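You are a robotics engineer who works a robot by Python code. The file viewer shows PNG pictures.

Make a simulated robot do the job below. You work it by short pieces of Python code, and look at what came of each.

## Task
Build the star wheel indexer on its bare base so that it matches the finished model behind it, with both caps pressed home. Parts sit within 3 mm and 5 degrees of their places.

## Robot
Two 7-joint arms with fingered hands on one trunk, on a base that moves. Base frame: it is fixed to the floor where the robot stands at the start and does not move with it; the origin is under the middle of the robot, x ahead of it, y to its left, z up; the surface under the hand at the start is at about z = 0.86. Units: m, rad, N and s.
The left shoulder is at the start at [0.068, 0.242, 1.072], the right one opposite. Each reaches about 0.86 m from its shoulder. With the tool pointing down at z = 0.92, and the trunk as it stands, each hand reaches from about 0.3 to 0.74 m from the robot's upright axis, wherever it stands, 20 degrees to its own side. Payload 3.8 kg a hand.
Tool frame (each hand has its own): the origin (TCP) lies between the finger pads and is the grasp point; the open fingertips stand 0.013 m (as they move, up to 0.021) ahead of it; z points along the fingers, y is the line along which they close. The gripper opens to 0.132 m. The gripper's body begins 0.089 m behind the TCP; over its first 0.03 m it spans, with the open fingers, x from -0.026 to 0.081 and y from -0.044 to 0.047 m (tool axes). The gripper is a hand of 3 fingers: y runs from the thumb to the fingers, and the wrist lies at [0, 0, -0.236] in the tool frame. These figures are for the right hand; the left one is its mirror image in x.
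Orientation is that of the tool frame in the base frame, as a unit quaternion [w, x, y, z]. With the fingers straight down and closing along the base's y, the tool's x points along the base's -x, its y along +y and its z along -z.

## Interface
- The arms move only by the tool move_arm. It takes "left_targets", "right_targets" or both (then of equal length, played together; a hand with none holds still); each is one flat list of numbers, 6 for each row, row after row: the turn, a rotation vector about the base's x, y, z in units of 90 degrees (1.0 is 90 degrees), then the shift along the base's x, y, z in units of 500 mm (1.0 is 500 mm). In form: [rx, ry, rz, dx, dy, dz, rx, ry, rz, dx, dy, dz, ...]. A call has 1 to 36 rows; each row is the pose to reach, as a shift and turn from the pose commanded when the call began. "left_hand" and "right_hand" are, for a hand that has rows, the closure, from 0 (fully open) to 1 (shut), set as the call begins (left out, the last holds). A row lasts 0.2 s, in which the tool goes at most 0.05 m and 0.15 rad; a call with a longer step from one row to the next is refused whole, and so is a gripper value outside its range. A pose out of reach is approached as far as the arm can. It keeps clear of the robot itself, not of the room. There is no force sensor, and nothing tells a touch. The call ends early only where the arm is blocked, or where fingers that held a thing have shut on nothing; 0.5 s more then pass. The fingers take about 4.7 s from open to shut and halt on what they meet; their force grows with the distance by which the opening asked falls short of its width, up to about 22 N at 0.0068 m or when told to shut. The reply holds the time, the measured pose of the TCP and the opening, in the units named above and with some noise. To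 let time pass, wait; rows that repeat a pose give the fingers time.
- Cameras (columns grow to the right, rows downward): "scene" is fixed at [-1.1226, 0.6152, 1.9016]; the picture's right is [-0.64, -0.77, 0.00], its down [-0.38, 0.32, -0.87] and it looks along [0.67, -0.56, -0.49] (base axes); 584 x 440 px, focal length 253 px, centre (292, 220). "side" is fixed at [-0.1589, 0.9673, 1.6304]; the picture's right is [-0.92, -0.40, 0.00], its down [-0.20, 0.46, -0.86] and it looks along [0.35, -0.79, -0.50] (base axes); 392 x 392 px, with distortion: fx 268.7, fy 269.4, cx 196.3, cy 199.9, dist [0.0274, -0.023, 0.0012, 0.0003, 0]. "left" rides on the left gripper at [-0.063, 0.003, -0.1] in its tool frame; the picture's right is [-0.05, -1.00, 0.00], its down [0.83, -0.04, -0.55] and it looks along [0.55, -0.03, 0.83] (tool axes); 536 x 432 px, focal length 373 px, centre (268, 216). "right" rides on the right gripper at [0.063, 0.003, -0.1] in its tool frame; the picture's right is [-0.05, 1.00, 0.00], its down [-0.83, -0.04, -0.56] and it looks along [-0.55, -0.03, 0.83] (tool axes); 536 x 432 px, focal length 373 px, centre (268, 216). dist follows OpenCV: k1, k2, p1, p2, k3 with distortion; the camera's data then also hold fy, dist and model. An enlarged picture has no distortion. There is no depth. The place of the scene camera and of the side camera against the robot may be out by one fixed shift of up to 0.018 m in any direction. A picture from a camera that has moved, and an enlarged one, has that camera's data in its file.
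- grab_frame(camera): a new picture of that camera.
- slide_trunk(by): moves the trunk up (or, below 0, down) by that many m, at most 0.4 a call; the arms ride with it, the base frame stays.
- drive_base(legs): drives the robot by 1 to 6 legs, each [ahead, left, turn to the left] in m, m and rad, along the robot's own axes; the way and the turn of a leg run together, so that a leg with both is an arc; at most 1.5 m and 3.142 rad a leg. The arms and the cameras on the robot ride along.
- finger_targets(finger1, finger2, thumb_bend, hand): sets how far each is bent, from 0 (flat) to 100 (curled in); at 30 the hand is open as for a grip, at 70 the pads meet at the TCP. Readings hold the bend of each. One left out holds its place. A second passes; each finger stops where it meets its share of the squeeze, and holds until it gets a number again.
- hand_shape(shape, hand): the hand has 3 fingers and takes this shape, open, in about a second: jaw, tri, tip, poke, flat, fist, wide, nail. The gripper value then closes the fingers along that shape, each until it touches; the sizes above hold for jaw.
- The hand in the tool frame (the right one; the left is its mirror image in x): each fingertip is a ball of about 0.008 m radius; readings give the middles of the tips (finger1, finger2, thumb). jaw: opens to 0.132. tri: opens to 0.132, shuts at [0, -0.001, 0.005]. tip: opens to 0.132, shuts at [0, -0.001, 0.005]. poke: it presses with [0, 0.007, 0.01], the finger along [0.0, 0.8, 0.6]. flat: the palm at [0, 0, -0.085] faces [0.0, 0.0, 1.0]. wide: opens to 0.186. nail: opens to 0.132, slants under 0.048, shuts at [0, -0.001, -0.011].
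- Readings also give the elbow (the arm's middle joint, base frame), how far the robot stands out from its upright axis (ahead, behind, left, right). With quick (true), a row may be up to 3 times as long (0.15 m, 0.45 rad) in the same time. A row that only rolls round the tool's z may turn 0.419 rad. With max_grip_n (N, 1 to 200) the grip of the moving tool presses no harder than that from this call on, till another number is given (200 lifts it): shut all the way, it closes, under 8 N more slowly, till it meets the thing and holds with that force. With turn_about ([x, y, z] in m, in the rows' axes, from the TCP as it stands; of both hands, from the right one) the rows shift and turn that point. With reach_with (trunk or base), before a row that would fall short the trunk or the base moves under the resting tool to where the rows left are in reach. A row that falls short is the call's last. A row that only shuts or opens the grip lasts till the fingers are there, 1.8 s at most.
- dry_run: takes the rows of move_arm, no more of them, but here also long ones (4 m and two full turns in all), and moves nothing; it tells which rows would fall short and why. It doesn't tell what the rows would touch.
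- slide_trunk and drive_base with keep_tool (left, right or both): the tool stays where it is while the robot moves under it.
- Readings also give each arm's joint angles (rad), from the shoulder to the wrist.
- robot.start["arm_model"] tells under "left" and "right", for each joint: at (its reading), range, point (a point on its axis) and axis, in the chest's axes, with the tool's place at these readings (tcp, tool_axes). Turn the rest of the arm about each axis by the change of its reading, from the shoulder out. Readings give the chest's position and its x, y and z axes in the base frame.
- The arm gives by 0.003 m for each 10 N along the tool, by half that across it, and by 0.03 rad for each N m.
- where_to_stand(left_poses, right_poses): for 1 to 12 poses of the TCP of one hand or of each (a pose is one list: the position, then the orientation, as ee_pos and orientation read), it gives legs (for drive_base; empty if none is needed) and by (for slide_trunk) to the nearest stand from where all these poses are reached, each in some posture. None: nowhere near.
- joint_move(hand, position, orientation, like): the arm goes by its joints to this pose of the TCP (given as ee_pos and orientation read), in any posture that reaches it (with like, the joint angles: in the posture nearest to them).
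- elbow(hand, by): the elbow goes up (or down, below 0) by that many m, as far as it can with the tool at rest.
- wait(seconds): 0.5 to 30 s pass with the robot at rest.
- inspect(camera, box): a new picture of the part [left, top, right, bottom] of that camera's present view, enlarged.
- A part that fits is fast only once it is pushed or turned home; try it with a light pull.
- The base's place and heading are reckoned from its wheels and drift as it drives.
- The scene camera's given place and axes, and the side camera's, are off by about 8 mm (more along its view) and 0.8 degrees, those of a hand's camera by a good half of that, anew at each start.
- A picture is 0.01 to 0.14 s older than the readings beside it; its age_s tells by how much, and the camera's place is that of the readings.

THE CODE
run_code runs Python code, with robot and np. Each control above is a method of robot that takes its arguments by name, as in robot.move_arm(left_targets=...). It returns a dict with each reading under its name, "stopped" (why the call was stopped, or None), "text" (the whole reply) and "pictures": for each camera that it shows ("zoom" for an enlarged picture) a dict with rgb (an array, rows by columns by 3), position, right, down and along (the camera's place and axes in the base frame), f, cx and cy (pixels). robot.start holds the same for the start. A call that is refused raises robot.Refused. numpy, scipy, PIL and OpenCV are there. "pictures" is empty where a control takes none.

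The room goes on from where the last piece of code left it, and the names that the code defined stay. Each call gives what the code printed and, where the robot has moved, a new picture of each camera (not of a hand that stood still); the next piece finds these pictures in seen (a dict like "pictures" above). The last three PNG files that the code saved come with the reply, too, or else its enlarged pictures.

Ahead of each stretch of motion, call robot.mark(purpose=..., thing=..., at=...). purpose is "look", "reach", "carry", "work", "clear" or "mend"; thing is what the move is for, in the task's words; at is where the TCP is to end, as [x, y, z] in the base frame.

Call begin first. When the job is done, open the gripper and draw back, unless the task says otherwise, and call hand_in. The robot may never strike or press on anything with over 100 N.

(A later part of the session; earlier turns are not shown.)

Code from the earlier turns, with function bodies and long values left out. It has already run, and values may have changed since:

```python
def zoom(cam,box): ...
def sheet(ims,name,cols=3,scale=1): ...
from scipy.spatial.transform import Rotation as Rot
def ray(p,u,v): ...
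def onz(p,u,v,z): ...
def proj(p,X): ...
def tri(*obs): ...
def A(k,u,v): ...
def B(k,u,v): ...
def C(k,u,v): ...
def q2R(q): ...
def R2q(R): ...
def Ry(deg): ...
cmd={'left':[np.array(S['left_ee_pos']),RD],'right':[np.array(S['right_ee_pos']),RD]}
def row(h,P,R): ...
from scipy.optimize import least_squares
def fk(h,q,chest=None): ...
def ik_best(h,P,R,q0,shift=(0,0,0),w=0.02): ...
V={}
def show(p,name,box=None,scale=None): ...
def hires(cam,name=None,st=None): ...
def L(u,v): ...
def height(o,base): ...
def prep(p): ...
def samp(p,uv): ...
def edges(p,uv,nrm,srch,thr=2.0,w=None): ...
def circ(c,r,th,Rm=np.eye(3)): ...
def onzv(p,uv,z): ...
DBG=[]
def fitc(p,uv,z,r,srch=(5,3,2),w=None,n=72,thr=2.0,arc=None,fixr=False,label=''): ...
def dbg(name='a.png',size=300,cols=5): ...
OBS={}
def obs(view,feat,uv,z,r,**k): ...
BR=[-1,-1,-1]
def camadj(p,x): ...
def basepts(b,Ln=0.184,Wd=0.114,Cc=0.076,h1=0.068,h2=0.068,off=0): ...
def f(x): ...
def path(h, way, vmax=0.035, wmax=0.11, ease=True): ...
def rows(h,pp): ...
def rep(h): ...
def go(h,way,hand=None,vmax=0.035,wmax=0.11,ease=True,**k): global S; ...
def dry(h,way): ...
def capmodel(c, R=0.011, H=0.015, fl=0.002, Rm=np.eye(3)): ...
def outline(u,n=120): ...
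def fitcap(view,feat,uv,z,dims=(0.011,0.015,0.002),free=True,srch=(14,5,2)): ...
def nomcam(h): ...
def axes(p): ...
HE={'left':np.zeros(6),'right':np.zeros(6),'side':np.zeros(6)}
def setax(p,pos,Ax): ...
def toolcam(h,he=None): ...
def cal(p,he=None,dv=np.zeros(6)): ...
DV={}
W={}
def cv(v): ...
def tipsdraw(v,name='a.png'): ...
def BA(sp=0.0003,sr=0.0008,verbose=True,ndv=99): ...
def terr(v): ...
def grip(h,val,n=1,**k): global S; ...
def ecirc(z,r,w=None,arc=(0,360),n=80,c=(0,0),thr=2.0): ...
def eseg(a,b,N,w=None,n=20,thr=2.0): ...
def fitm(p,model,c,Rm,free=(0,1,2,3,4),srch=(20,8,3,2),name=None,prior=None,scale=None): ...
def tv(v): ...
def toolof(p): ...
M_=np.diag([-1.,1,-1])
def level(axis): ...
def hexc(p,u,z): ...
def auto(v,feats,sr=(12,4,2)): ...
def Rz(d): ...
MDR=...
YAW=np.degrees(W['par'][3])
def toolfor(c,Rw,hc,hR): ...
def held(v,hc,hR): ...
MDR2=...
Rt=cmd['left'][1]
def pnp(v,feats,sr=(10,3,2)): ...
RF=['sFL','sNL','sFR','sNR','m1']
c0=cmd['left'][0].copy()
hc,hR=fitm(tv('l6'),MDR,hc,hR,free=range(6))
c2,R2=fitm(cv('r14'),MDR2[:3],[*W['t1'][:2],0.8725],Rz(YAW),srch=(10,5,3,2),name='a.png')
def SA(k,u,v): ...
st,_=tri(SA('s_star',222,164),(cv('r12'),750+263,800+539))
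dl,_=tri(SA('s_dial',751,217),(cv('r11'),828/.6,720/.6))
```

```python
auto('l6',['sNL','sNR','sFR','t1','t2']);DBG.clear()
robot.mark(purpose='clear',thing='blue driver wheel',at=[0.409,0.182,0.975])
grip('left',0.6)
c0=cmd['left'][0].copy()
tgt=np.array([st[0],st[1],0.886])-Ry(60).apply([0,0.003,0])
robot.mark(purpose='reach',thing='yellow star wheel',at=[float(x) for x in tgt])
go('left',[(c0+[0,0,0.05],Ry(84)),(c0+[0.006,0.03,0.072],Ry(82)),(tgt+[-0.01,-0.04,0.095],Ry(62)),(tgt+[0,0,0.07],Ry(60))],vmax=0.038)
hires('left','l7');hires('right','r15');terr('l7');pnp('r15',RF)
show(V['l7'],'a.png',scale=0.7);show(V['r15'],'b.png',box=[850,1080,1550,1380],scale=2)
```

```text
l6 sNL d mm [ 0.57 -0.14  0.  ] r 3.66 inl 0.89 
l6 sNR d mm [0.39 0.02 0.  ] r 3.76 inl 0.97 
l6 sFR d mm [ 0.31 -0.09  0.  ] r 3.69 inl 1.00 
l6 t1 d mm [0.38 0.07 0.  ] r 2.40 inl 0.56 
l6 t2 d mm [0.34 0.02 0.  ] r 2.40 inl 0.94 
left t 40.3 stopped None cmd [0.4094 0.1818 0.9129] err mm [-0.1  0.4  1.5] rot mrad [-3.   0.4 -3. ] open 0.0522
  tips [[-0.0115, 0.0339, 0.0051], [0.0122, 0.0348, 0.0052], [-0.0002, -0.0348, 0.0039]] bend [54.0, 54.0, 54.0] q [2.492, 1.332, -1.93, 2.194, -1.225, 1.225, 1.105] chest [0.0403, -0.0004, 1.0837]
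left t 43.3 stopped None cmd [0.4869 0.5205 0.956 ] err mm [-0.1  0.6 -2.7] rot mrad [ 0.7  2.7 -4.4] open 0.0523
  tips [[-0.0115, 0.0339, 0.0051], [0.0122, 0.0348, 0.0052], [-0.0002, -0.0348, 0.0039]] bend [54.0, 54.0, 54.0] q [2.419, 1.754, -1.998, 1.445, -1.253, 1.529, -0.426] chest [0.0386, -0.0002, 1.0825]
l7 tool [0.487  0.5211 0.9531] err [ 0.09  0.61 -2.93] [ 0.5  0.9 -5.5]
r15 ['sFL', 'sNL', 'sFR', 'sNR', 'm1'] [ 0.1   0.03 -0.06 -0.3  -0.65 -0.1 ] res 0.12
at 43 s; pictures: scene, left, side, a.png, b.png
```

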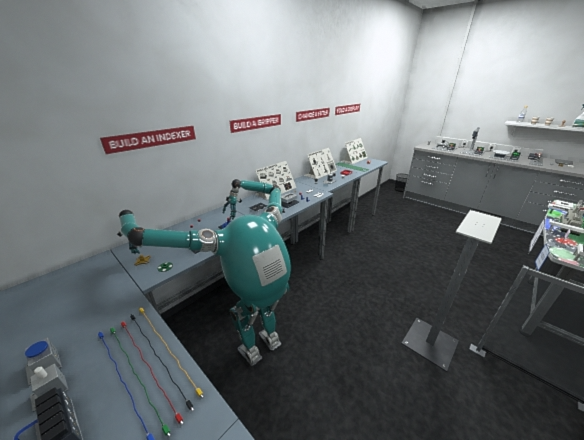

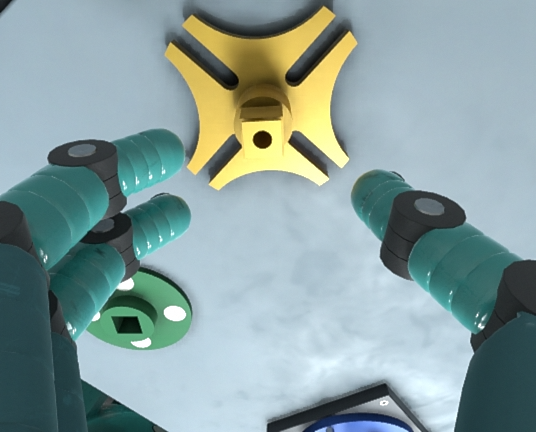

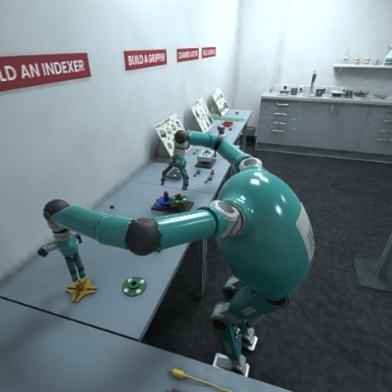

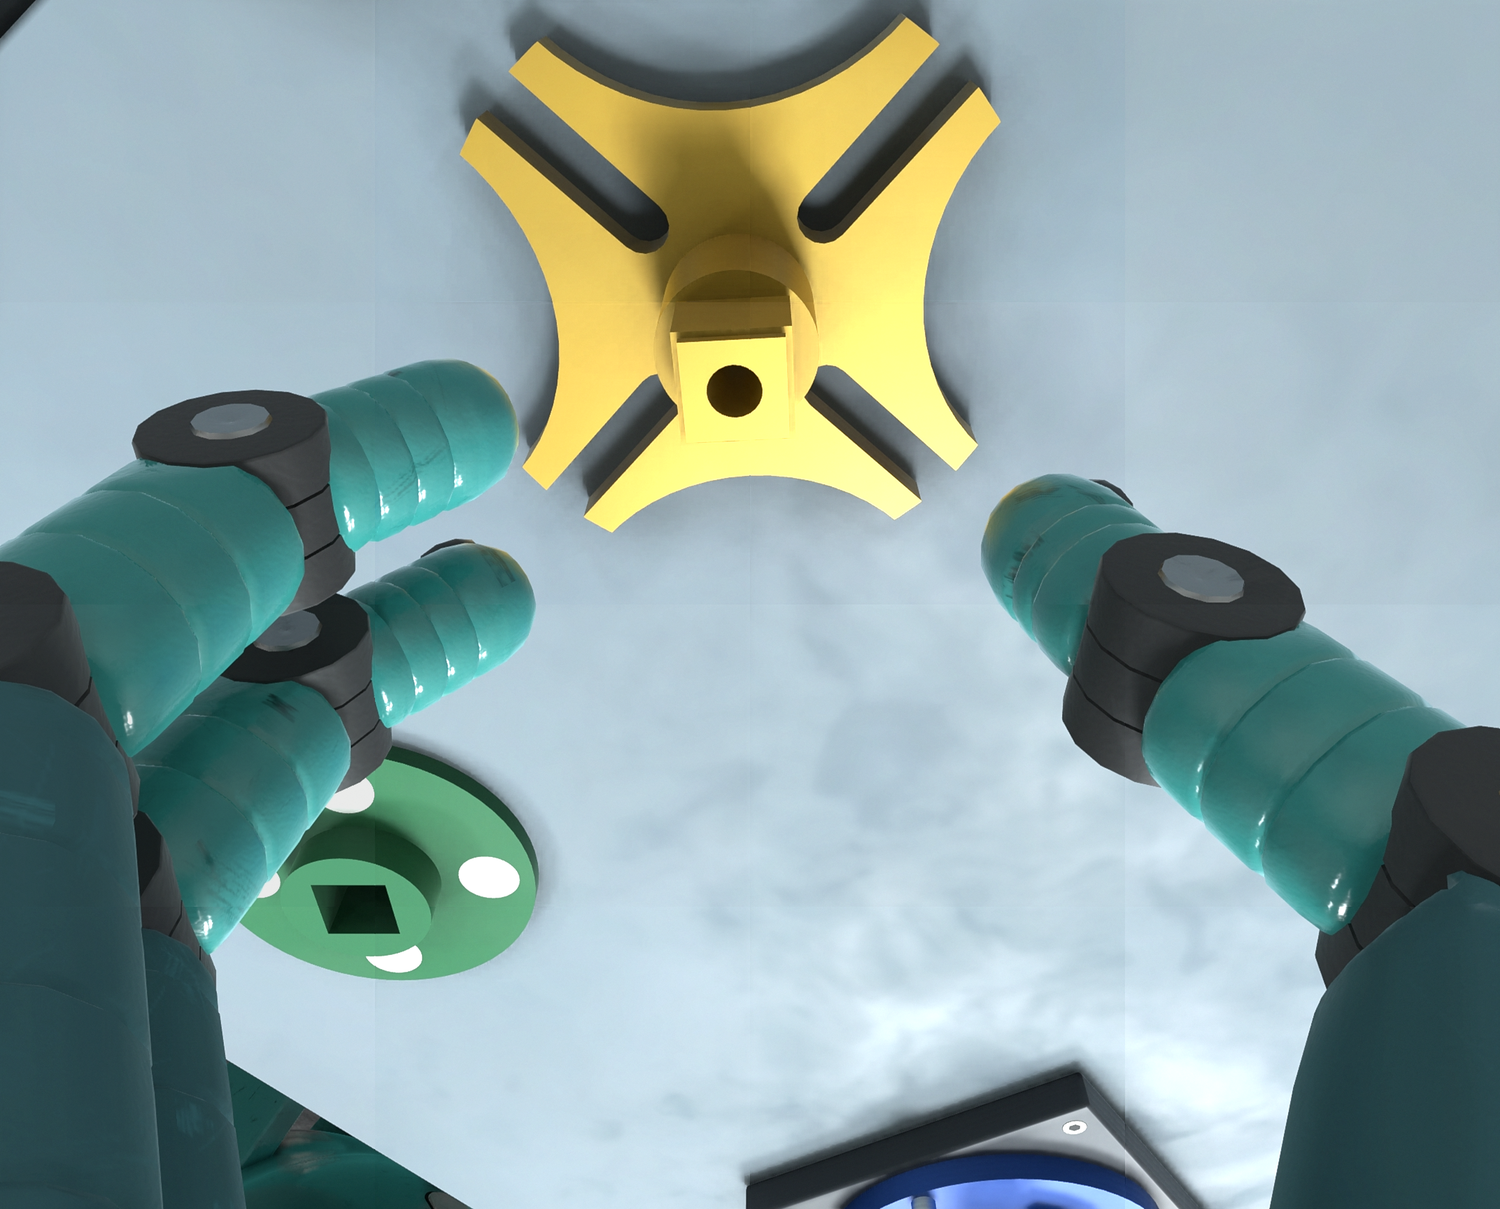

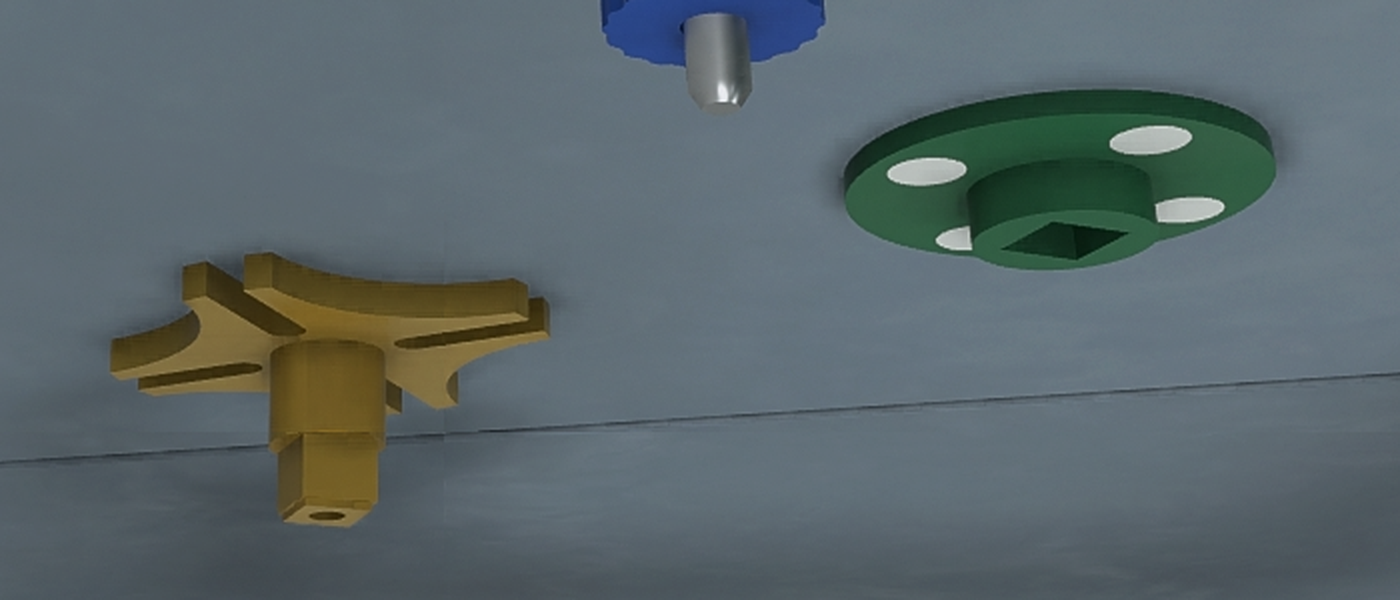

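```python
auto('l7',['sFL'])
obs('l7','startop',(734/.7,391/.7),0.905,0.0042,w=[1,1,1]);obs('r15','startop',(850+326.5/2,1080+515.5/2),0.905,0.0042,w=[1,1,1],srch=(2,1.5))
obs('l7','dot1',(489/.7,877/.7),0.865,0.0075,w=BR);obs('r15','dot1',(850+927/2,1080+171.5/2),0.865,0.0075,w=BR,srch=(3,1.5))
obs('l7','dialtop',(356/.7,910/.7),0.876,0.019,srch=(6,3,2),thr=1);obs('r15','dialtop',(850+1064/2,1080+239/2),0.876,0.019,srch=(3,1.5),thr=1)
BA(sp=0.0004,sr=0.001,ndv=4);dbg('b.png',size=200,cols=6)
st=W['startop'];p=cv('l7')
for uv in ((509,71),(539,41),(477,119),(460,152),(905,17),(939,44),(977,87),(1001,121),(725,109),(923,305),(760,476),(559,345),(660,205),(640,251)):
    X=onz(p,uv[0]/.7,uv[1]/.7,0.868)-st;print(uv,np.hypot(*X[:2]).round(4),np.degrees(np.arctan2(X[1],X[0])).round(1))
for uv,z in (((678,342),0),((785,336),0),((671,333),-0.0015),((791,326),-0.0015)):
    X=onz(p,uv[0]/.7,uv[1]/.7,st[2]+z)-st;print('sq',uv,np.hypot(*X[:2]).round(5)*1.4142,np.degrees(np.arctan2(X[1],X[0])).round(1))
for uv in ((311,885),(386,885),(400,933.5),(328.5,933.5)):
    X=onz(p,uv[0]/.7,uv[1]/.7,W['dialtop'][2])-W['dialtop'];print('dsq',uv,np.hypot(*X[:2]).round(5)*1.4142,np.degrees(np.arctan2(X[1],X[0])).round(1))
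print(W['dot1']-W['dialtop'])
sheet([zoom('left',[218,95,308,168])['rgb'],zoom('right',[208,280,298,353])['rgb'],zoom('side',[145,180,200,235])['rgb']],'a.png',scale=1.3)
```

```text
l7 sFL d mm [-1.62  1.99  0.  ] r 3.72 inl 1.00 
l7 startop [1050.   559.6] [0.4865 0.5241 0.905 ] r 4.19 inl 1.00
r15 startop [1013.5 1338.2] [0.4829 0.5253 0.905 ] r 4.08 inl 1.00
l7 dot1 [ 699.2 1254.2] [0.3574 0.4194 0.865 ] r 8.00 inl 1.00
r15 dot1 [1313.4 1166. ] [0.35   0.4208 0.865 ] r 8.17 inl 1.00
l7 dialtop [ 509.1 1299.9] [0.3296 0.4343 0.876 ] r 18.78 inl 0.85
r15 dialtop [1382.5 1200.6] [0.3212 0.4351 0.876 ] r 19.30 inl 0.89
left [ 2.6  0.4  1.7 -6.7  7.3 12.4] +- [0.4 0.4 0.4 0.5 0.6 1. ]
right [-2.7  2.9  5.1  5.4 -1.9  1.4] +- [0.2 0.2 0.4 0.5 0.4 0.9]
side [-1.   2.7 -8.3 -0.8  2.5  8.4] +- [2.4 1.8 2.4 1.6 1.9 1.5]
par [ 0.4091  0.145   0.8722  1.6877  0.1826  0.1124  0.0752  0.067   0.4586 -0.113   0.114 ] [96.6975  6.533 ]
t1 [0.4047 0.1824 0.9392]
t2 [0.4135 0.1077 0.9392]
capA [0.7482 0.0337 0.8755]
capB [0.6947 0.1179 0.8755]
d4 [0.4036 0.1824 1.0002]
dialtop [0.3232 0.432  0.8757]
dot1 [0.3518 0.4173 0.8651]
drvtop [0.5646 0.3195 0.9161]
sp7 [0.413  0.1089 0.9854]
sp8 [0.4131 0.1069 0.9536]
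spacer [0.6167 0.0316 0.8706]
startop [0.4833 0.522  0.9049]
l6 [-0.36  0.05 -0.07  0.49  0.45 -0.03]
r14 [ 0.21 -0.12 -0.23 -0.15 -0.17 -0.23]
l7 [ 0.69 -0.11  0.68 -0.35  0.25  2.76]
r15 [-0.02  0.03  0.07 -0.47 -0.53 -0.23]
px rms 0.12 []
(509, 71) 0.0533 105.4
(539, 41) 0.0532 98.1
(477, 119) 0.0532 115.5
(460, 152) 0.0534 122.1
(905, 17) 0.0532 32.9
(939, 44) 0.0531 25.6
(977, 87) 0.053 15.8
(1001, 121) 0.0532 8.5
(725, 109) 0.0334 65.8
(923, 305) 0.033 -25.7
(760, 476) 0.0333 -111.1
(559, 345) 0.0338 163.1
(660, 205) 0.0227 98.3
(640, 251) 0.0203 120.5
sq (678, 342) 0.016037028 109.2
sq (785, 336) 0.016107738 21.7
sq (671, 333) 0.017960339999999998 109.9
sq (791, 326) 0.017974482 21.5
dsq (311, 885) 0.018921995999999996 107.3
dsq (386, 885) 0.019162409999999998 17.3
dsq (400, 933.5) 0.018766434 -71.9
dsq (328.5, 933.5) 0.018780576 -162.6
[ 0.0286 -0.0147 -0.0106]
at 43 s; pictures: b.png
```

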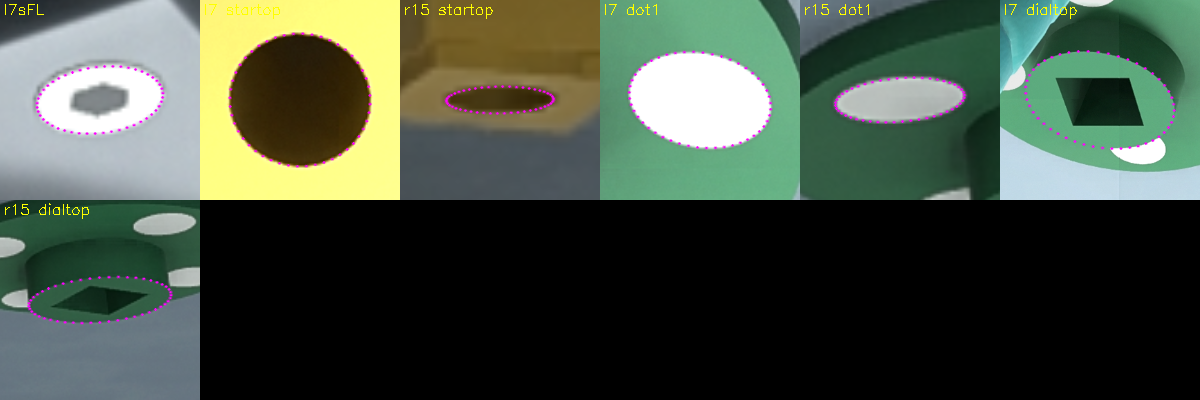

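```python
YW=[-1,-0.5,1.5]
def starmodel(z=0.008,hole=True):
    M=[]
    for k in range(4):
        a=90*k;M.append(ecirc(z,0.0419,arc=(a+180-40,a+180+40),c=0.0752*Rz(a)[:2,0],n=40,w=[1,0.5,-0.5]))
        R_=Rz(a+45)
        for s in(1,-1): M.append(eseg(R_@[0.026,s*0.0046,z],R_@[0.053,s*0.0046,z],R_@[0,-s,0],w=[-1,-0.5,0.5],n=14))
    if hole: M.append(ecirc(0.045,0.0042,w=[1,1,1],n=40))
    return M
MST=starmodel()
sc,sR=fitm(cv('l7'),MST,st-[0,0,0.045],Rz(65.7),free=range(6),srch=(6,3,2),name='b.png')
tgt=np.array([sc[0],sc[1],0.8865])-Ry(60).apply([0,0.0033,0])-[0.0005,0.0003,0]
go('left',[(tgt+[0,0,0.04],Ry(60)),(tgt,Ry(60))],vmax=0.022)
hires('left','l8');terr('l8')
P,Rm=cv('l8')['tool']
hc0,hR0=fitm(tv('l8'),MST,M_@Rm.T@(sc-P),M_@Rm.T@sR,free=range(6),name='a.png')
```

```text
fit [0.4831 0.5218 0.8593] axis [-0. -0.  1.] yaw 65.46 inl 310 / 312 [40, 14, 14, 40, 14, 14, 40, 14, 14, 38, 14, 14, 40]
left t 44.8 stopped None cmd [0.4855 0.5199 0.8865] err mm [-0.5  0.4 -0.2] rot mrad [ 0.   0.  -4.4] open 0.0523
  tips [[-0.0115, 0.0339, 0.0051], [0.0122, 0.0348, 0.0052], [-0.0002, -0.0348, 0.0039]] bend [54.0, 54.0, 54.0] q [2.274, 1.747, -2.028, 1.504, -1.253, 1.342, -0.41] chest [0.0386, -0.0002, 1.0825]
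l8 tool [0.4858 0.5201 0.8864] err [ 0.25  0.26 -0.13] [ 1.9 -0.3 -4.7]
fit [-0.0007  0.0035 -0.0273] axis [ 0.003 -0.     1.   ] yaw 5.79 inl 232 / 252 [38, 14, 14, 8, 14, 14, 22, 14, 3, 23, 14, 14, 40]
at 45 s; pictures: scene, left, side, b.png, a.png
```

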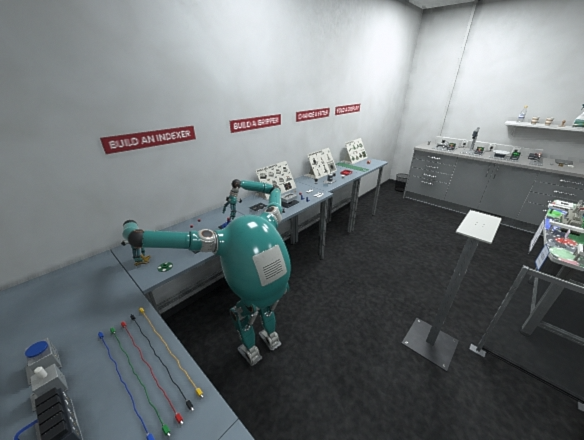

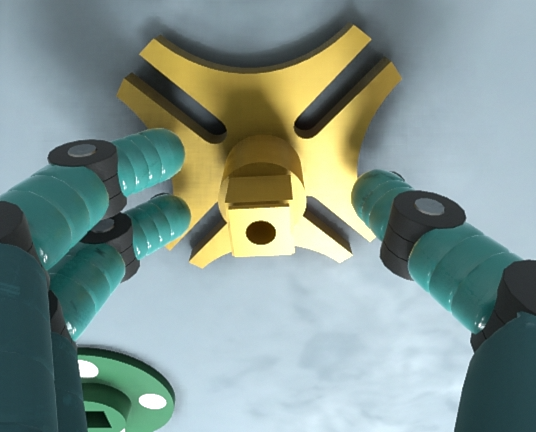

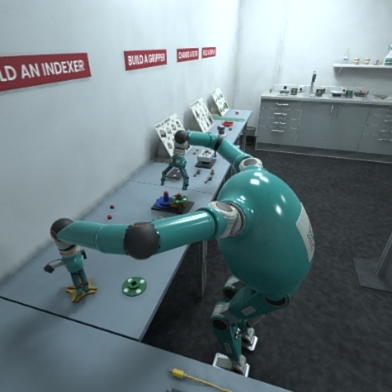

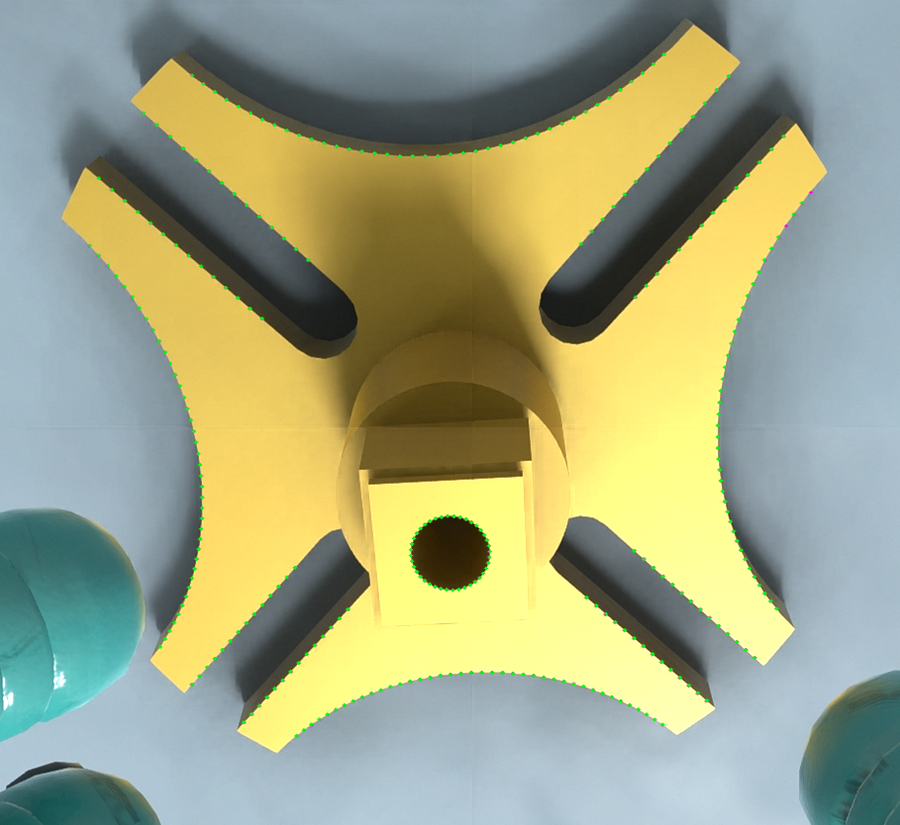

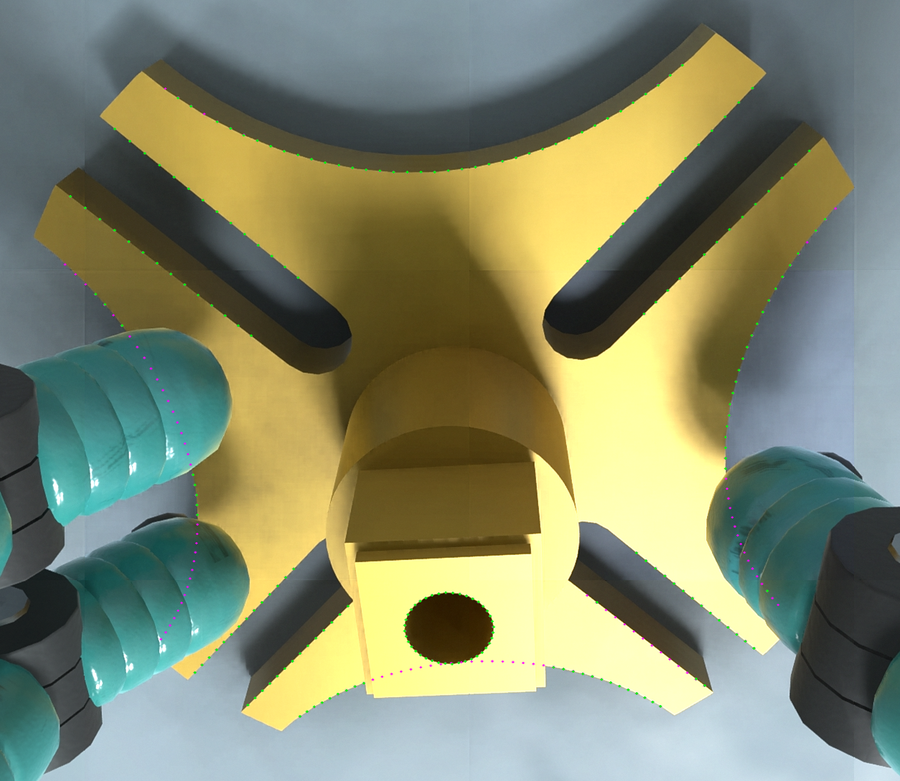

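```python
OBS['l8','startop']=proj(tv('l8'),hc0+hR0@[0,0,0.045])
obs('l8','dot1',proj(cv('l8'),W['dot1']),0.865,0.008,w=BR,srch=(12,4,2));DBG.clear()
grip('left',1.0,max_grip_n=20)
robot.mark(purpose='carry',thing='yellow star wheel',at=[0.417,0.108,0.91])
go('left',[(cmd['left'][0]+[0,0,0.04],Ry(60))],vmax=0.018)
hires('left','l9');terr('l9')
hc,hR=fitm(tv('l9'),MST,hc0,hR0,free=range(6),srch=(30,15,8,3,2))
assert abs(hc[2]-hc0[2])<0.003 and hR[2,2]>0.995
YAW=np.degrees(W['par'][3])
Pt,Rt=toolfor(W['t2']+[0,0,0.005],Rz(YAW),hc,hR);print(Pt)
Rt=Rot.from_rotvec([0.003,0,0.002])*Rt
c0=cmd['left'][0]
go('left',[(c0+[-0.006,-0.035,0.035],Ry(63)),(c0+[-0.025,-0.14,0.065],Ry(71)),(Pt+[0.003,0.02,0.02],Rt),(Pt+[0,0,0.009],Rt),(Pt,Rt)],vmax=0.034)
hires('left','l10');hires('right','r16');terr('l10')
hc,hR=fitm(tv('l10'),MST,hc,hR,free=range(6))
pnp('l10',['sFR','sNR','t1','m2']);pnp('r16',RF)
show(V['r16'],'b.png',box=[750,700,1650,1500]);show(V['l10'],'a.png',scale=0.6)
```

```text
l8 dot1 [ 610.5 1606.6] [0.3571 0.4173 0.865 ] r 8.02 inl 1.00
left t 46.9 stopped None cmd [0.4855 0.5199 0.8865] err mm [-0.5  0.6  0. ] rot mrad [ 0.   0.  -4.4] open 0.018
  tips [[-0.012, 0.0172, 0.005], [0.0126, 0.0168, 0.0047], [-0.0007, -0.0171, 0.0043]] bend [65.0, 64.0, 65.0] q [2.274, 1.749, -2.028, 1.504, -1.253, 1.342, -0.41] chest [0.0386, -0.0002, 1.0825]
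left t 48.4 stopped None cmd [0.4855 0.5199 0.9265] err mm [-0.2 -0.4 -2.5] rot mrad [ 0.   0.  -4.4] open 0.0181
  tips [[-0.0121, 0.0167, 0.0053], [0.0126, 0.0168, 0.0047], [-0.0007, -0.0171, 0.0043]] bend [65.0, 65.0, 65.0] q [2.328, 1.765, -1.97, 1.485, -1.262, 1.457, -0.41] chest [0.0386, -0.0001, 1.0825]
l9 tool [0.4857 0.5196 0.9245] err [ 0.15 -0.27 -2.01] [ 1.8 -1.1 -3. ]
fit [-0.0001  0.0031 -0.0264] axis [-0.008  0.016  1.   ] yaw 7.05 inl 156 / 197 [36, 14, 2, 0, 4, 0, 18, 0, 1, 21, 6, 14, 40]
[0.417  0.1079 0.9705]
left t 51.9 stopped None cmd [0.417  0.1079 0.9705] err mm [-0.6 -0.1 -0.7] rot mrad [ 3.3 -0.5 -4.4] open 0.0181
  tips [[-0.0121, 0.0167, 0.0053], [0.0126, 0.0168, 0.0047], [-0.0007, -0.0171, 0.0043]] bend [65.0, 65.0, 65.0] q [2.611, 1.115, -1.854, 2.042, -1.042, 1.286, 1.265] chest [0.0386, -0.0002, 1.0825]
l10 tool [0.4163 0.1072 0.9693] err [-0.65 -0.73 -1.26] [ 3.7 -0.4 -5.5]
fit [-0.0001  0.003  -0.0264] axis [-0.009  0.017  1.   ] yaw 7.11 inl 176 / 193 [35, 14, 6, 7, 4, 0, 17, 0, 1, 24, 14, 14, 40]
l10 ['sFR', 'm2'] [-0.06  0.02 -0.    0.35 -0.27 -0.87] res 0.1
r16 ['sFR', 'sNR', 'm1'] [ 0.17  0.06 -0.08 -0.13 -0.22  0.12] res 0.03
at 52 s; pictures: scene, left, side, b.png, a.png
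```

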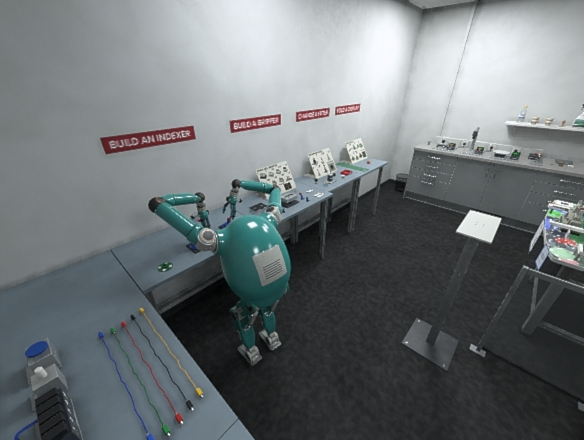

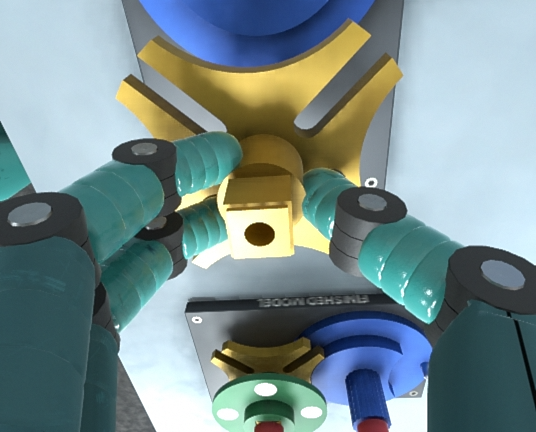

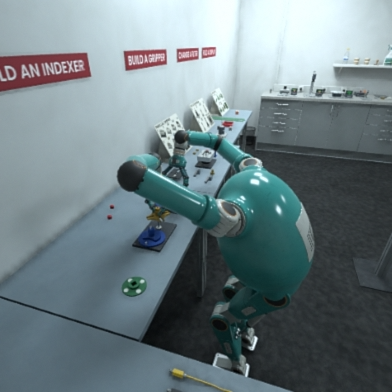

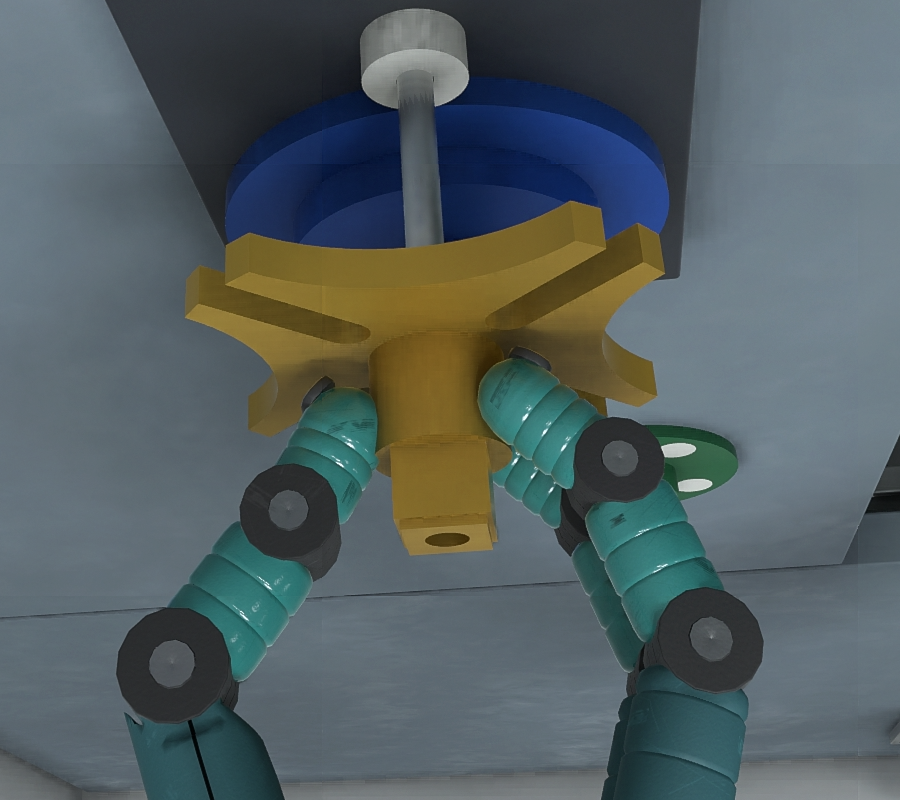

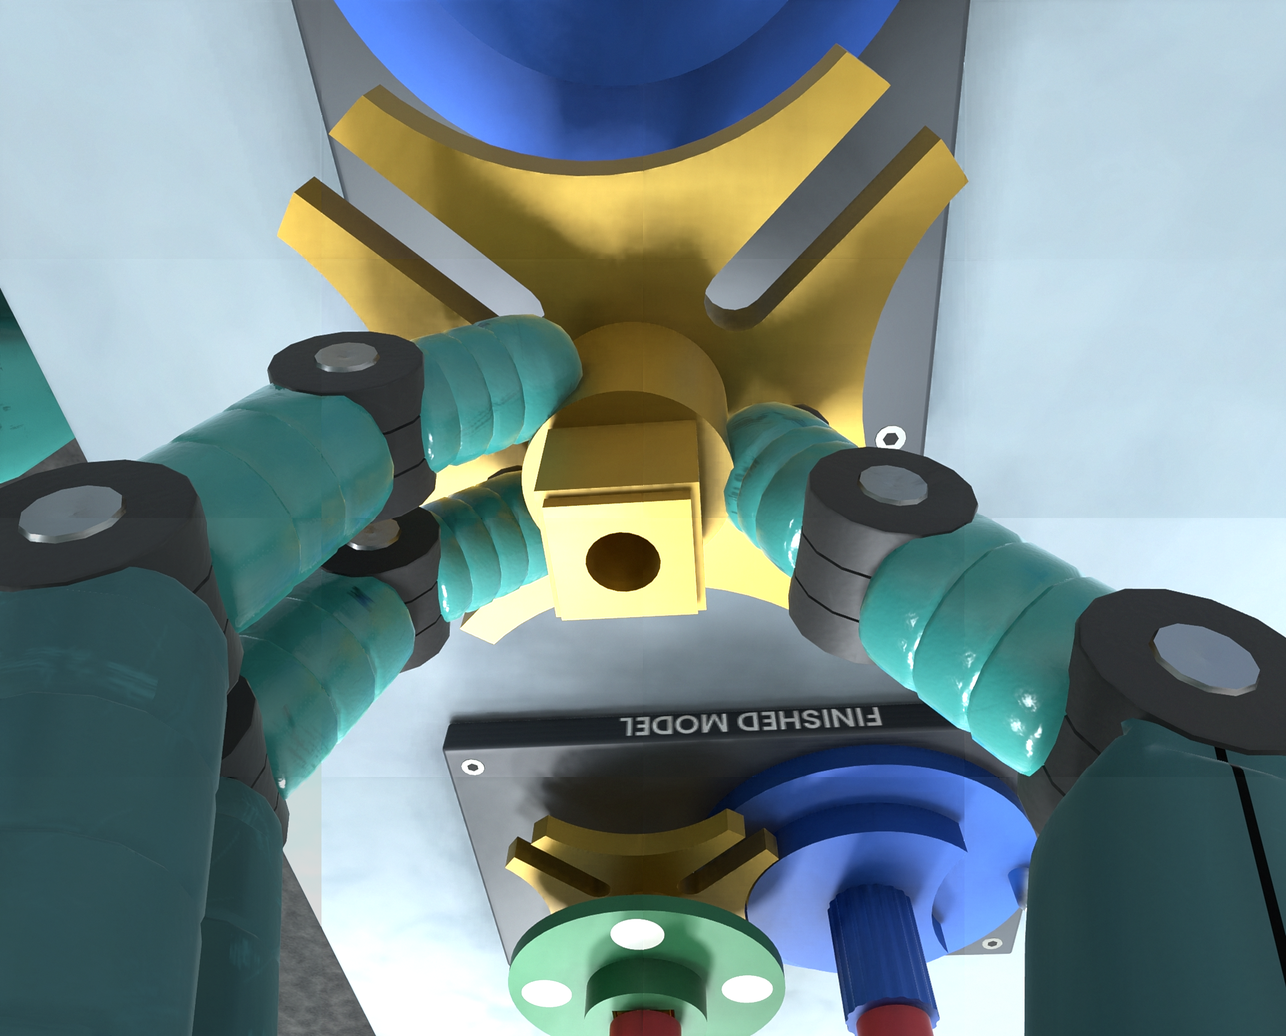

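```python
pnp('l10',['sFR','m2','m3'])
c,R_=fitm(cv('l10'),MST,*held('l10',hc,hR),free=range(6),srch=(6,3,2));print('left',(c-W['t2'])*1000)
MST2=[dict(m,w=None,thr=0.8) for m in MST]+[ecirc(0,0.0419,arc=(-40,40),c=(-0.0752,0),n=40,w=[1,0.5,-1])]
c2,R2=fitm(cv('r16'),MST2,c,R_,free=range(6),srch=(5,3,2),name='a.png');print('right',(c2-W['t2'])*1000)
X,_=tri((cv('l10'),*proj(cv('l10'),c)),(cv('r16'),*proj(cv('r16'),c2)));print('tri',(X-W['t2'])*1000,_)
print('model star');fitm(cv('l10'),MST2[:-2],[*W['mt2'][:2],0.883],Rz(6.5),free=(0,1,2,5),srch=(5,3,2),name='b.png');print(W['mt2'])
```

```text
l10 ['sFR', 'm2', 'm3'] [-0.09  0.03  0.04  0.46 -0.37 -0.67] res 0.14
fit [0.4128 0.1072 0.9429] axis [-0.002 -0.009  1.   ] yaw 96.52 inl 176 / 194 [35, 14, 6, 7, 4, 0, 17, 0, 1, 24, 14, 14, 40]
left [-0.661  -0.4951  3.7208]
fit [0.4127 0.1081 0.9433] axis [-0.001 -0.01   1.   ] yaw 96.63 inl 294 / 321 [11, 11, 6, 36, 14, 14, 40, 14, 14, 39, 7, 8, 40, 40]
right [-0.7987  0.4875  4.0824]
tri [-0.7115 -0.1748  4.3894] [0.0001, 0.0001]
model star
fit [ 0.4213 -0.1187  0.8824] axis [0. 0. 1.] yaw 6.61 inl 162 / 202 [31, 14, 14, 39, 14, 14, 19, 2, 1, 8, 0, 6]
[ 0.4212 -0.1173  0.9392]
at 52 s; pictures: a.png, b.png
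```

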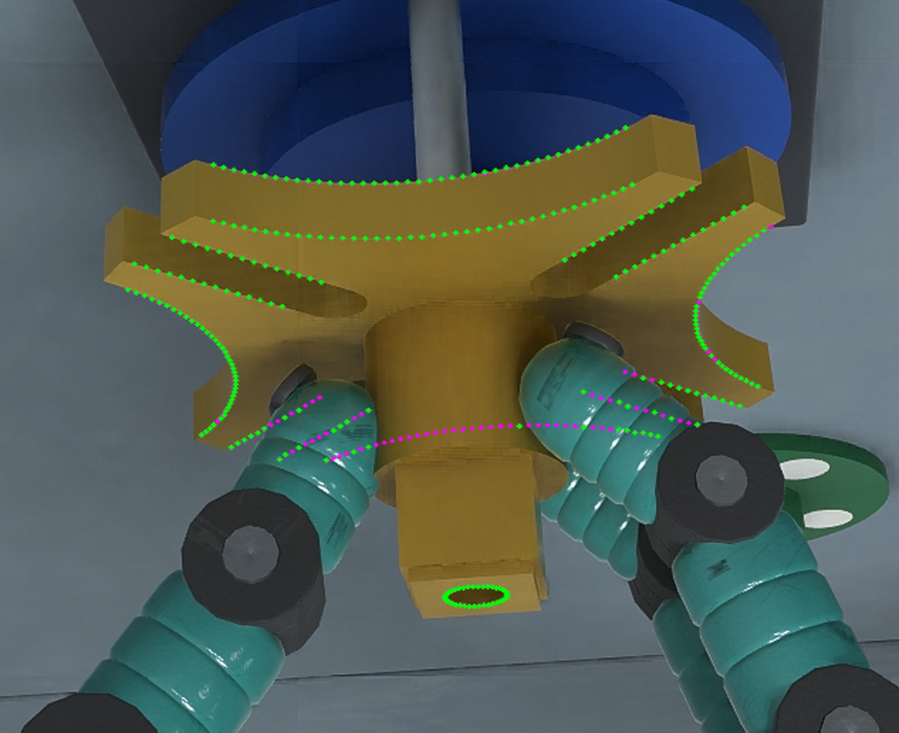

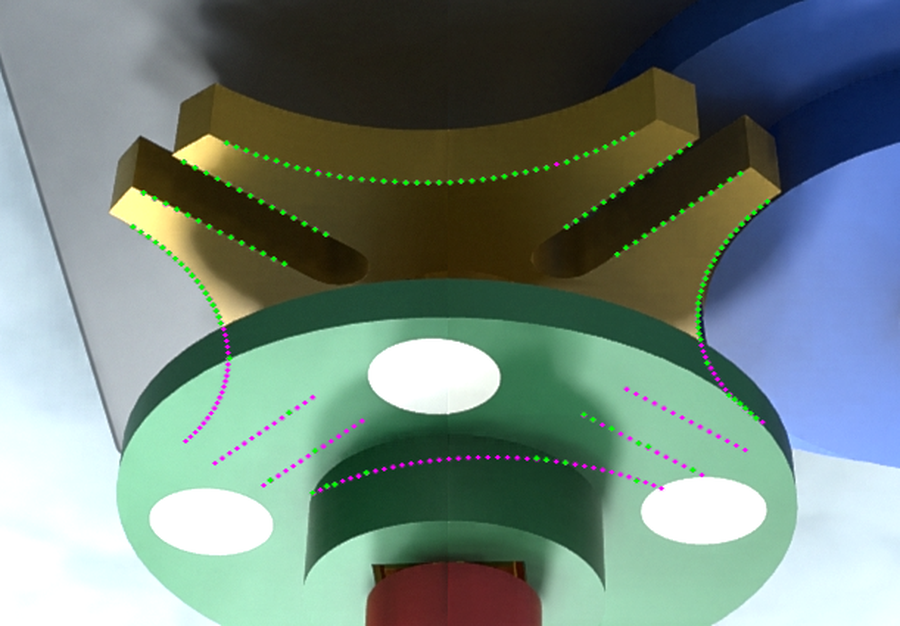

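```python
def about(h,X,dR,dX):
    P=cmd[h][0];return X+dR.apply(P-X)+dX,dR*cmd[h][1]
def both(nl,nr,ML,MR,hc,hR,lf,name='a.png'):
    hires('left',nl);hires('right',nr)
    hc,hR=fitm(tv(nl),ML,hc,hR,free=range(6))
    pnp(nl,lf);pnp(nr,['sFR','sNR','m1']);terr(nl)
    c,R_=held(nl,hc,hR)
    c2,R2=fitm(cv(nr),MR,c,R_,free=range(6),srch=(8,4,2),name=name)
    X,_=tri((cv(nl),*proj(cv(nl),c)),(cv(nr),*proj(cv(nr),c2)))
    print('left',((c-W['t2'])*1000).round(2),R_[:,2],'yaw %.2f'%np.degrees(np.arctan2(R_[1,0],R_[0,0])),'right',((c2-W['t2'])*1000).round(2),'tri',((X-W['t2'])*1000).round(2),X[2].round(4))
    return hc,hR,X,R_
c0,Rt=about('left',X,Rot.from_rotvec([-0.007,0.001,0.002]),np.array([0.0003,0,0]))
go('left',[(c0+[0,0,-0.003],Rt),(c0+[0,0,-0.016],Rt)],vmax=0.005)
hc,hR,X,R_=both('l11','r17',MST,MST2,hc,hR,['sFR','m2','m3','sNR'])
assert X[2]<W['t2'][2]-0.007
c0,Rt=about('left',X,level(R_[:,2]),np.zeros(3))
print(c0-cmd['left'][0])
c0=cmd['left'][0]+0.6*(c0-cmd['left'][0]);Rt=cmd['left'][1]
go('left',[(c0+[0,0,0.8945-X[2]],Rt)],vmax=0.009)
hc,hR,X,R_=both('l12','r18',MST,MST2,hc,hR,['sFR','m2','m3','sNR'])
show(V['l12'],'b.png',scale=0.6)
```

```text
left t 53.6 stopped None cmd [0.4173 0.1081 0.9545] err mm [-1.  -0.6 -0.4] rot mrad [ 1.8 -1.5  0.7] open 0.0182
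  tips [[-0.0121, 0.0167, 0.0053], [0.0126, 0.0168, 0.0047], [-0.0007, -0.0171, 0.0043]] bend [65.0, 65.0, 65.0] q [2.581, 1.119, -1.866, 2.063, -1.075, 1.246, 1.283] chest [0.0386, -0.0002, 1.0825]
fit [-0.0001  0.0031 -0.0264] axis [-0.009  0.015  1.   ] yaw 7.10 inl 174 / 197 [36, 14, 4, 8, 4, 0, 18, 0, 0, 22, 14, 14, 40]
l11 ['m2', 'm3'] [ 0.19  0.32 -0.57  0.13 -0.93 -0.55] res 0.14
r17 ['sFR', 'sNR', 'm1'] [ 0.15 -0.15 -0.1  -0.12 -0.09 -0.09] res 0.03
l11 tool [0.4174 0.108  0.9539] err [ 0.06 -0.15 -0.63] [ 0.6 -1.9  0.3]
fit [0.4137 0.1085 0.9274] axis [0.    0.002 1.   ] yaw 97.09 inl 280 / 316 [8, 8, 3, 38, 14, 14, 40, 14, 14, 39, 2, 6, 40, 40]
left [  0.37  -0.03 -11.64] [0.0002 0.0022 1.    ] yaw 97.00 right [  0.25   0.86 -11.77] tri [  0.33   0.1  -11.37] 0.9278
[-0.     -0.0001  0.    ]
left t 55.0 stopped None cmd [0.4173 0.1081 0.9212] err mm [-0.9  0.3 -1.6] rot mrad [ 1.8 -1.5  0.7] open 0.0181
  tips [[-0.0121, 0.0167, 0.0053], [0.0126, 0.0168, 0.0047], [-0.0007, -0.0171, 0.0043]] bend [65.0, 65.0, 65.0] q [2.524, 1.1, -1.89, 2.093, -1.148, 1.182, 1.321] chest [0.0386, -0.0002, 1.0825]
fit [-0.      0.003  -0.0263] axis [-0.011  0.015  1.   ] yaw 7.29 inl 183 / 202 [36, 14, 11, 10, 2, 1, 18, 0, 0, 23, 14, 14, 40]
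l12 ['m2'] [-0.17 -0.4   0.87 -0.55  0.18 -0.04] res 0.06
r18 ['sFR', 'sNR', 'm1'] [ 0.09 -0.11 -0.07 -0.09 -0.09 -0.  ] res 0.01
l12 tool [0.4164 0.1076 0.9202] err [-0.85 -0.48 -1.02] [-0.  -1.3  1.3]
fit [0.4131 0.1086 0.8943] axis [ 0.001 -0.001  1.   ] yaw 97.25 inl 271 / 303 [11, 2, 1, 35, 14, 14, 40, 14, 14, 38, 3, 7, 38, 40]
left [ -0.44  -0.37 -45.31] [0.0012 0.0005 1.    ] yaw 97.23 right [ -0.38   0.93 -44.91] tri [ -0.39   0.09 -44.37] 0.8948
at 55 s; pictures: scene, left, side, a.png, b.png
```

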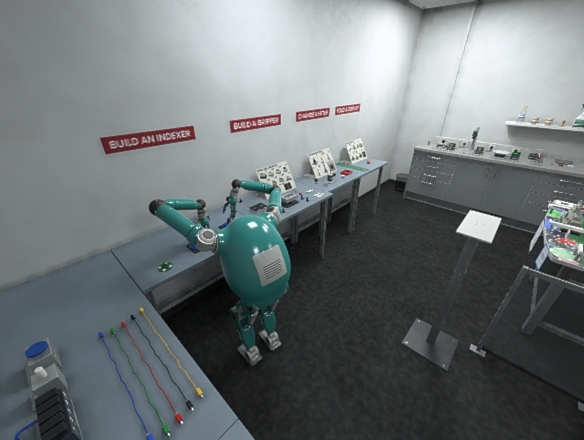

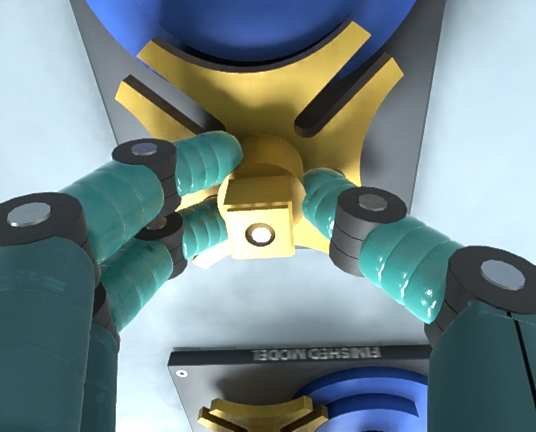

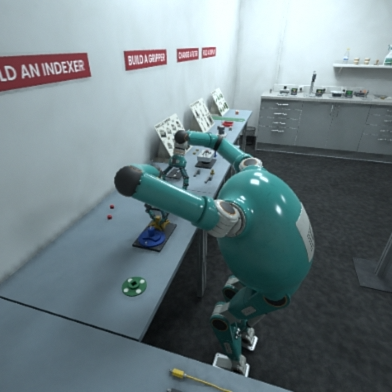

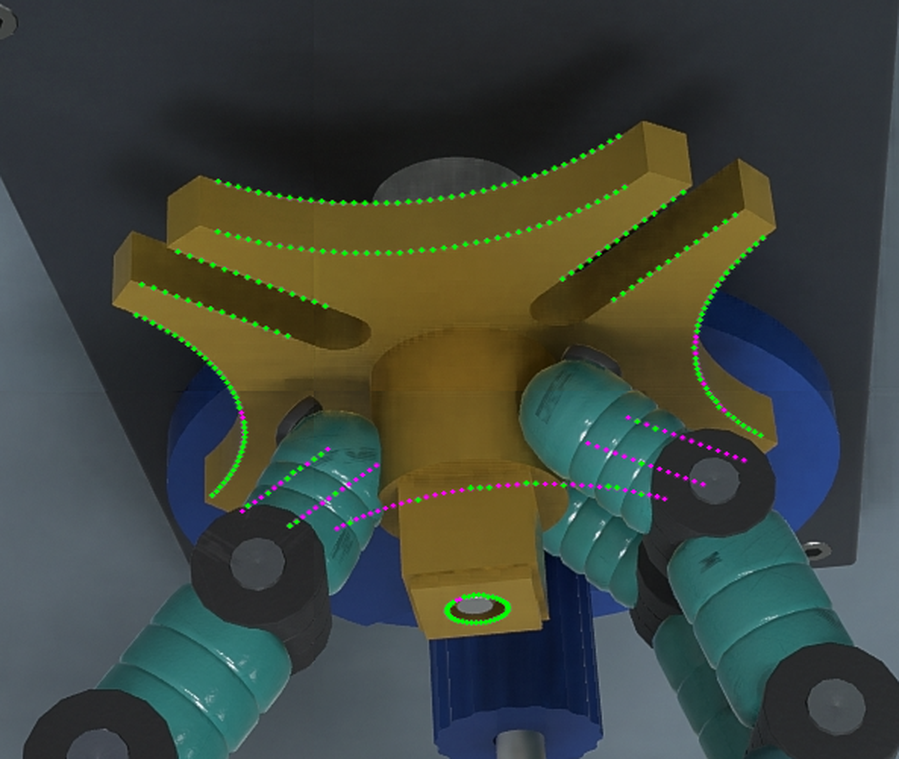

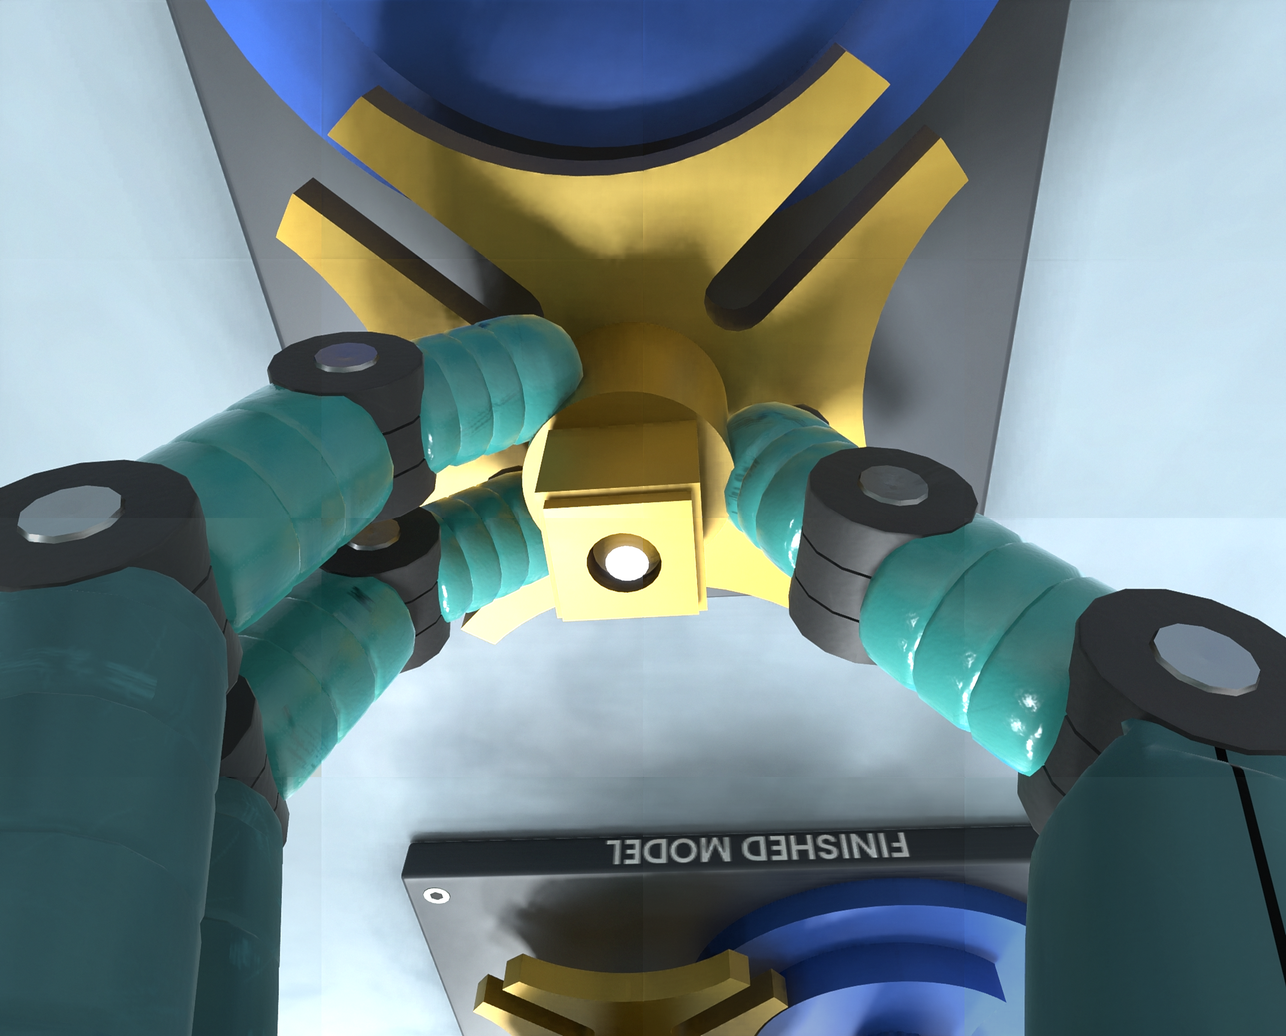

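```python
c0,Rt=about('left',X,Rot.from_euler('z',-0.55,degrees=True),np.array([0.0003,0,0]))
go('left',[(c0+[0,0,-0.002],Rt),(c0+[0,0,-0.0119],Rt)],vmax=0.0035)
hc,hR,X,R_=both('l13','r19',MST,MST2,hc,hR,['sFR','m2','sNR','t2'])
```

```text
left t 56.4 stopped None cmd [0.4176 0.1081 0.9093] err mm [ 0.7  0.2 -0.3] rot mrad [-1.1 -1.5  3.3] open 0.0181
  tips [[-0.0121, 0.0167, 0.0053], [0.0126, 0.0168, 0.0047], [-0.0007, -0.0171, 0.0043]] bend [65.0, 65.0, 65.0] q [2.501, 1.093, -1.899, 2.096, -1.175, 1.161, 1.321] chest [0.0384, -0.0003, 1.0826]
fit [-0.      0.003  -0.0263] axis [-0.01   0.016  1.   ] yaw 7.31 inl 176 / 192 [38, 14, 14, 10, 1, 1, 19, 0, 0, 27, 14, 14, 24]
l13 ['m2'] [-1.18  0.41 -0.39  0.31  0.03 -0.65] res 0.06
r19 ['sFR', 'sNR', 'm1'] [ 0.26  0.01 -0.22 -0.16 -0.13 -0.09] res 0.06
l13 tool [0.4171 0.1078 0.9086] err [-0.47 -0.26 -0.63] [-0.5 -1.3  1. ]
fit [0.4135 0.1086 0.8827] axis [ 0.001 -0.     1.   ] yaw 96.77 inl 257 / 308 [6, 5, 4, 34, 14, 14, 40, 14, 14, 40, 1, 4, 27, 40]
left [  0.23  -0.17 -56.84] [0.0002 0.0019 1.    ] yaw 96.70 right [  0.02   0.92 -56.55] tri [  0.14   0.21 -56.07] 0.8831
at 56 s; pictures: scene, left, side, a.png
```

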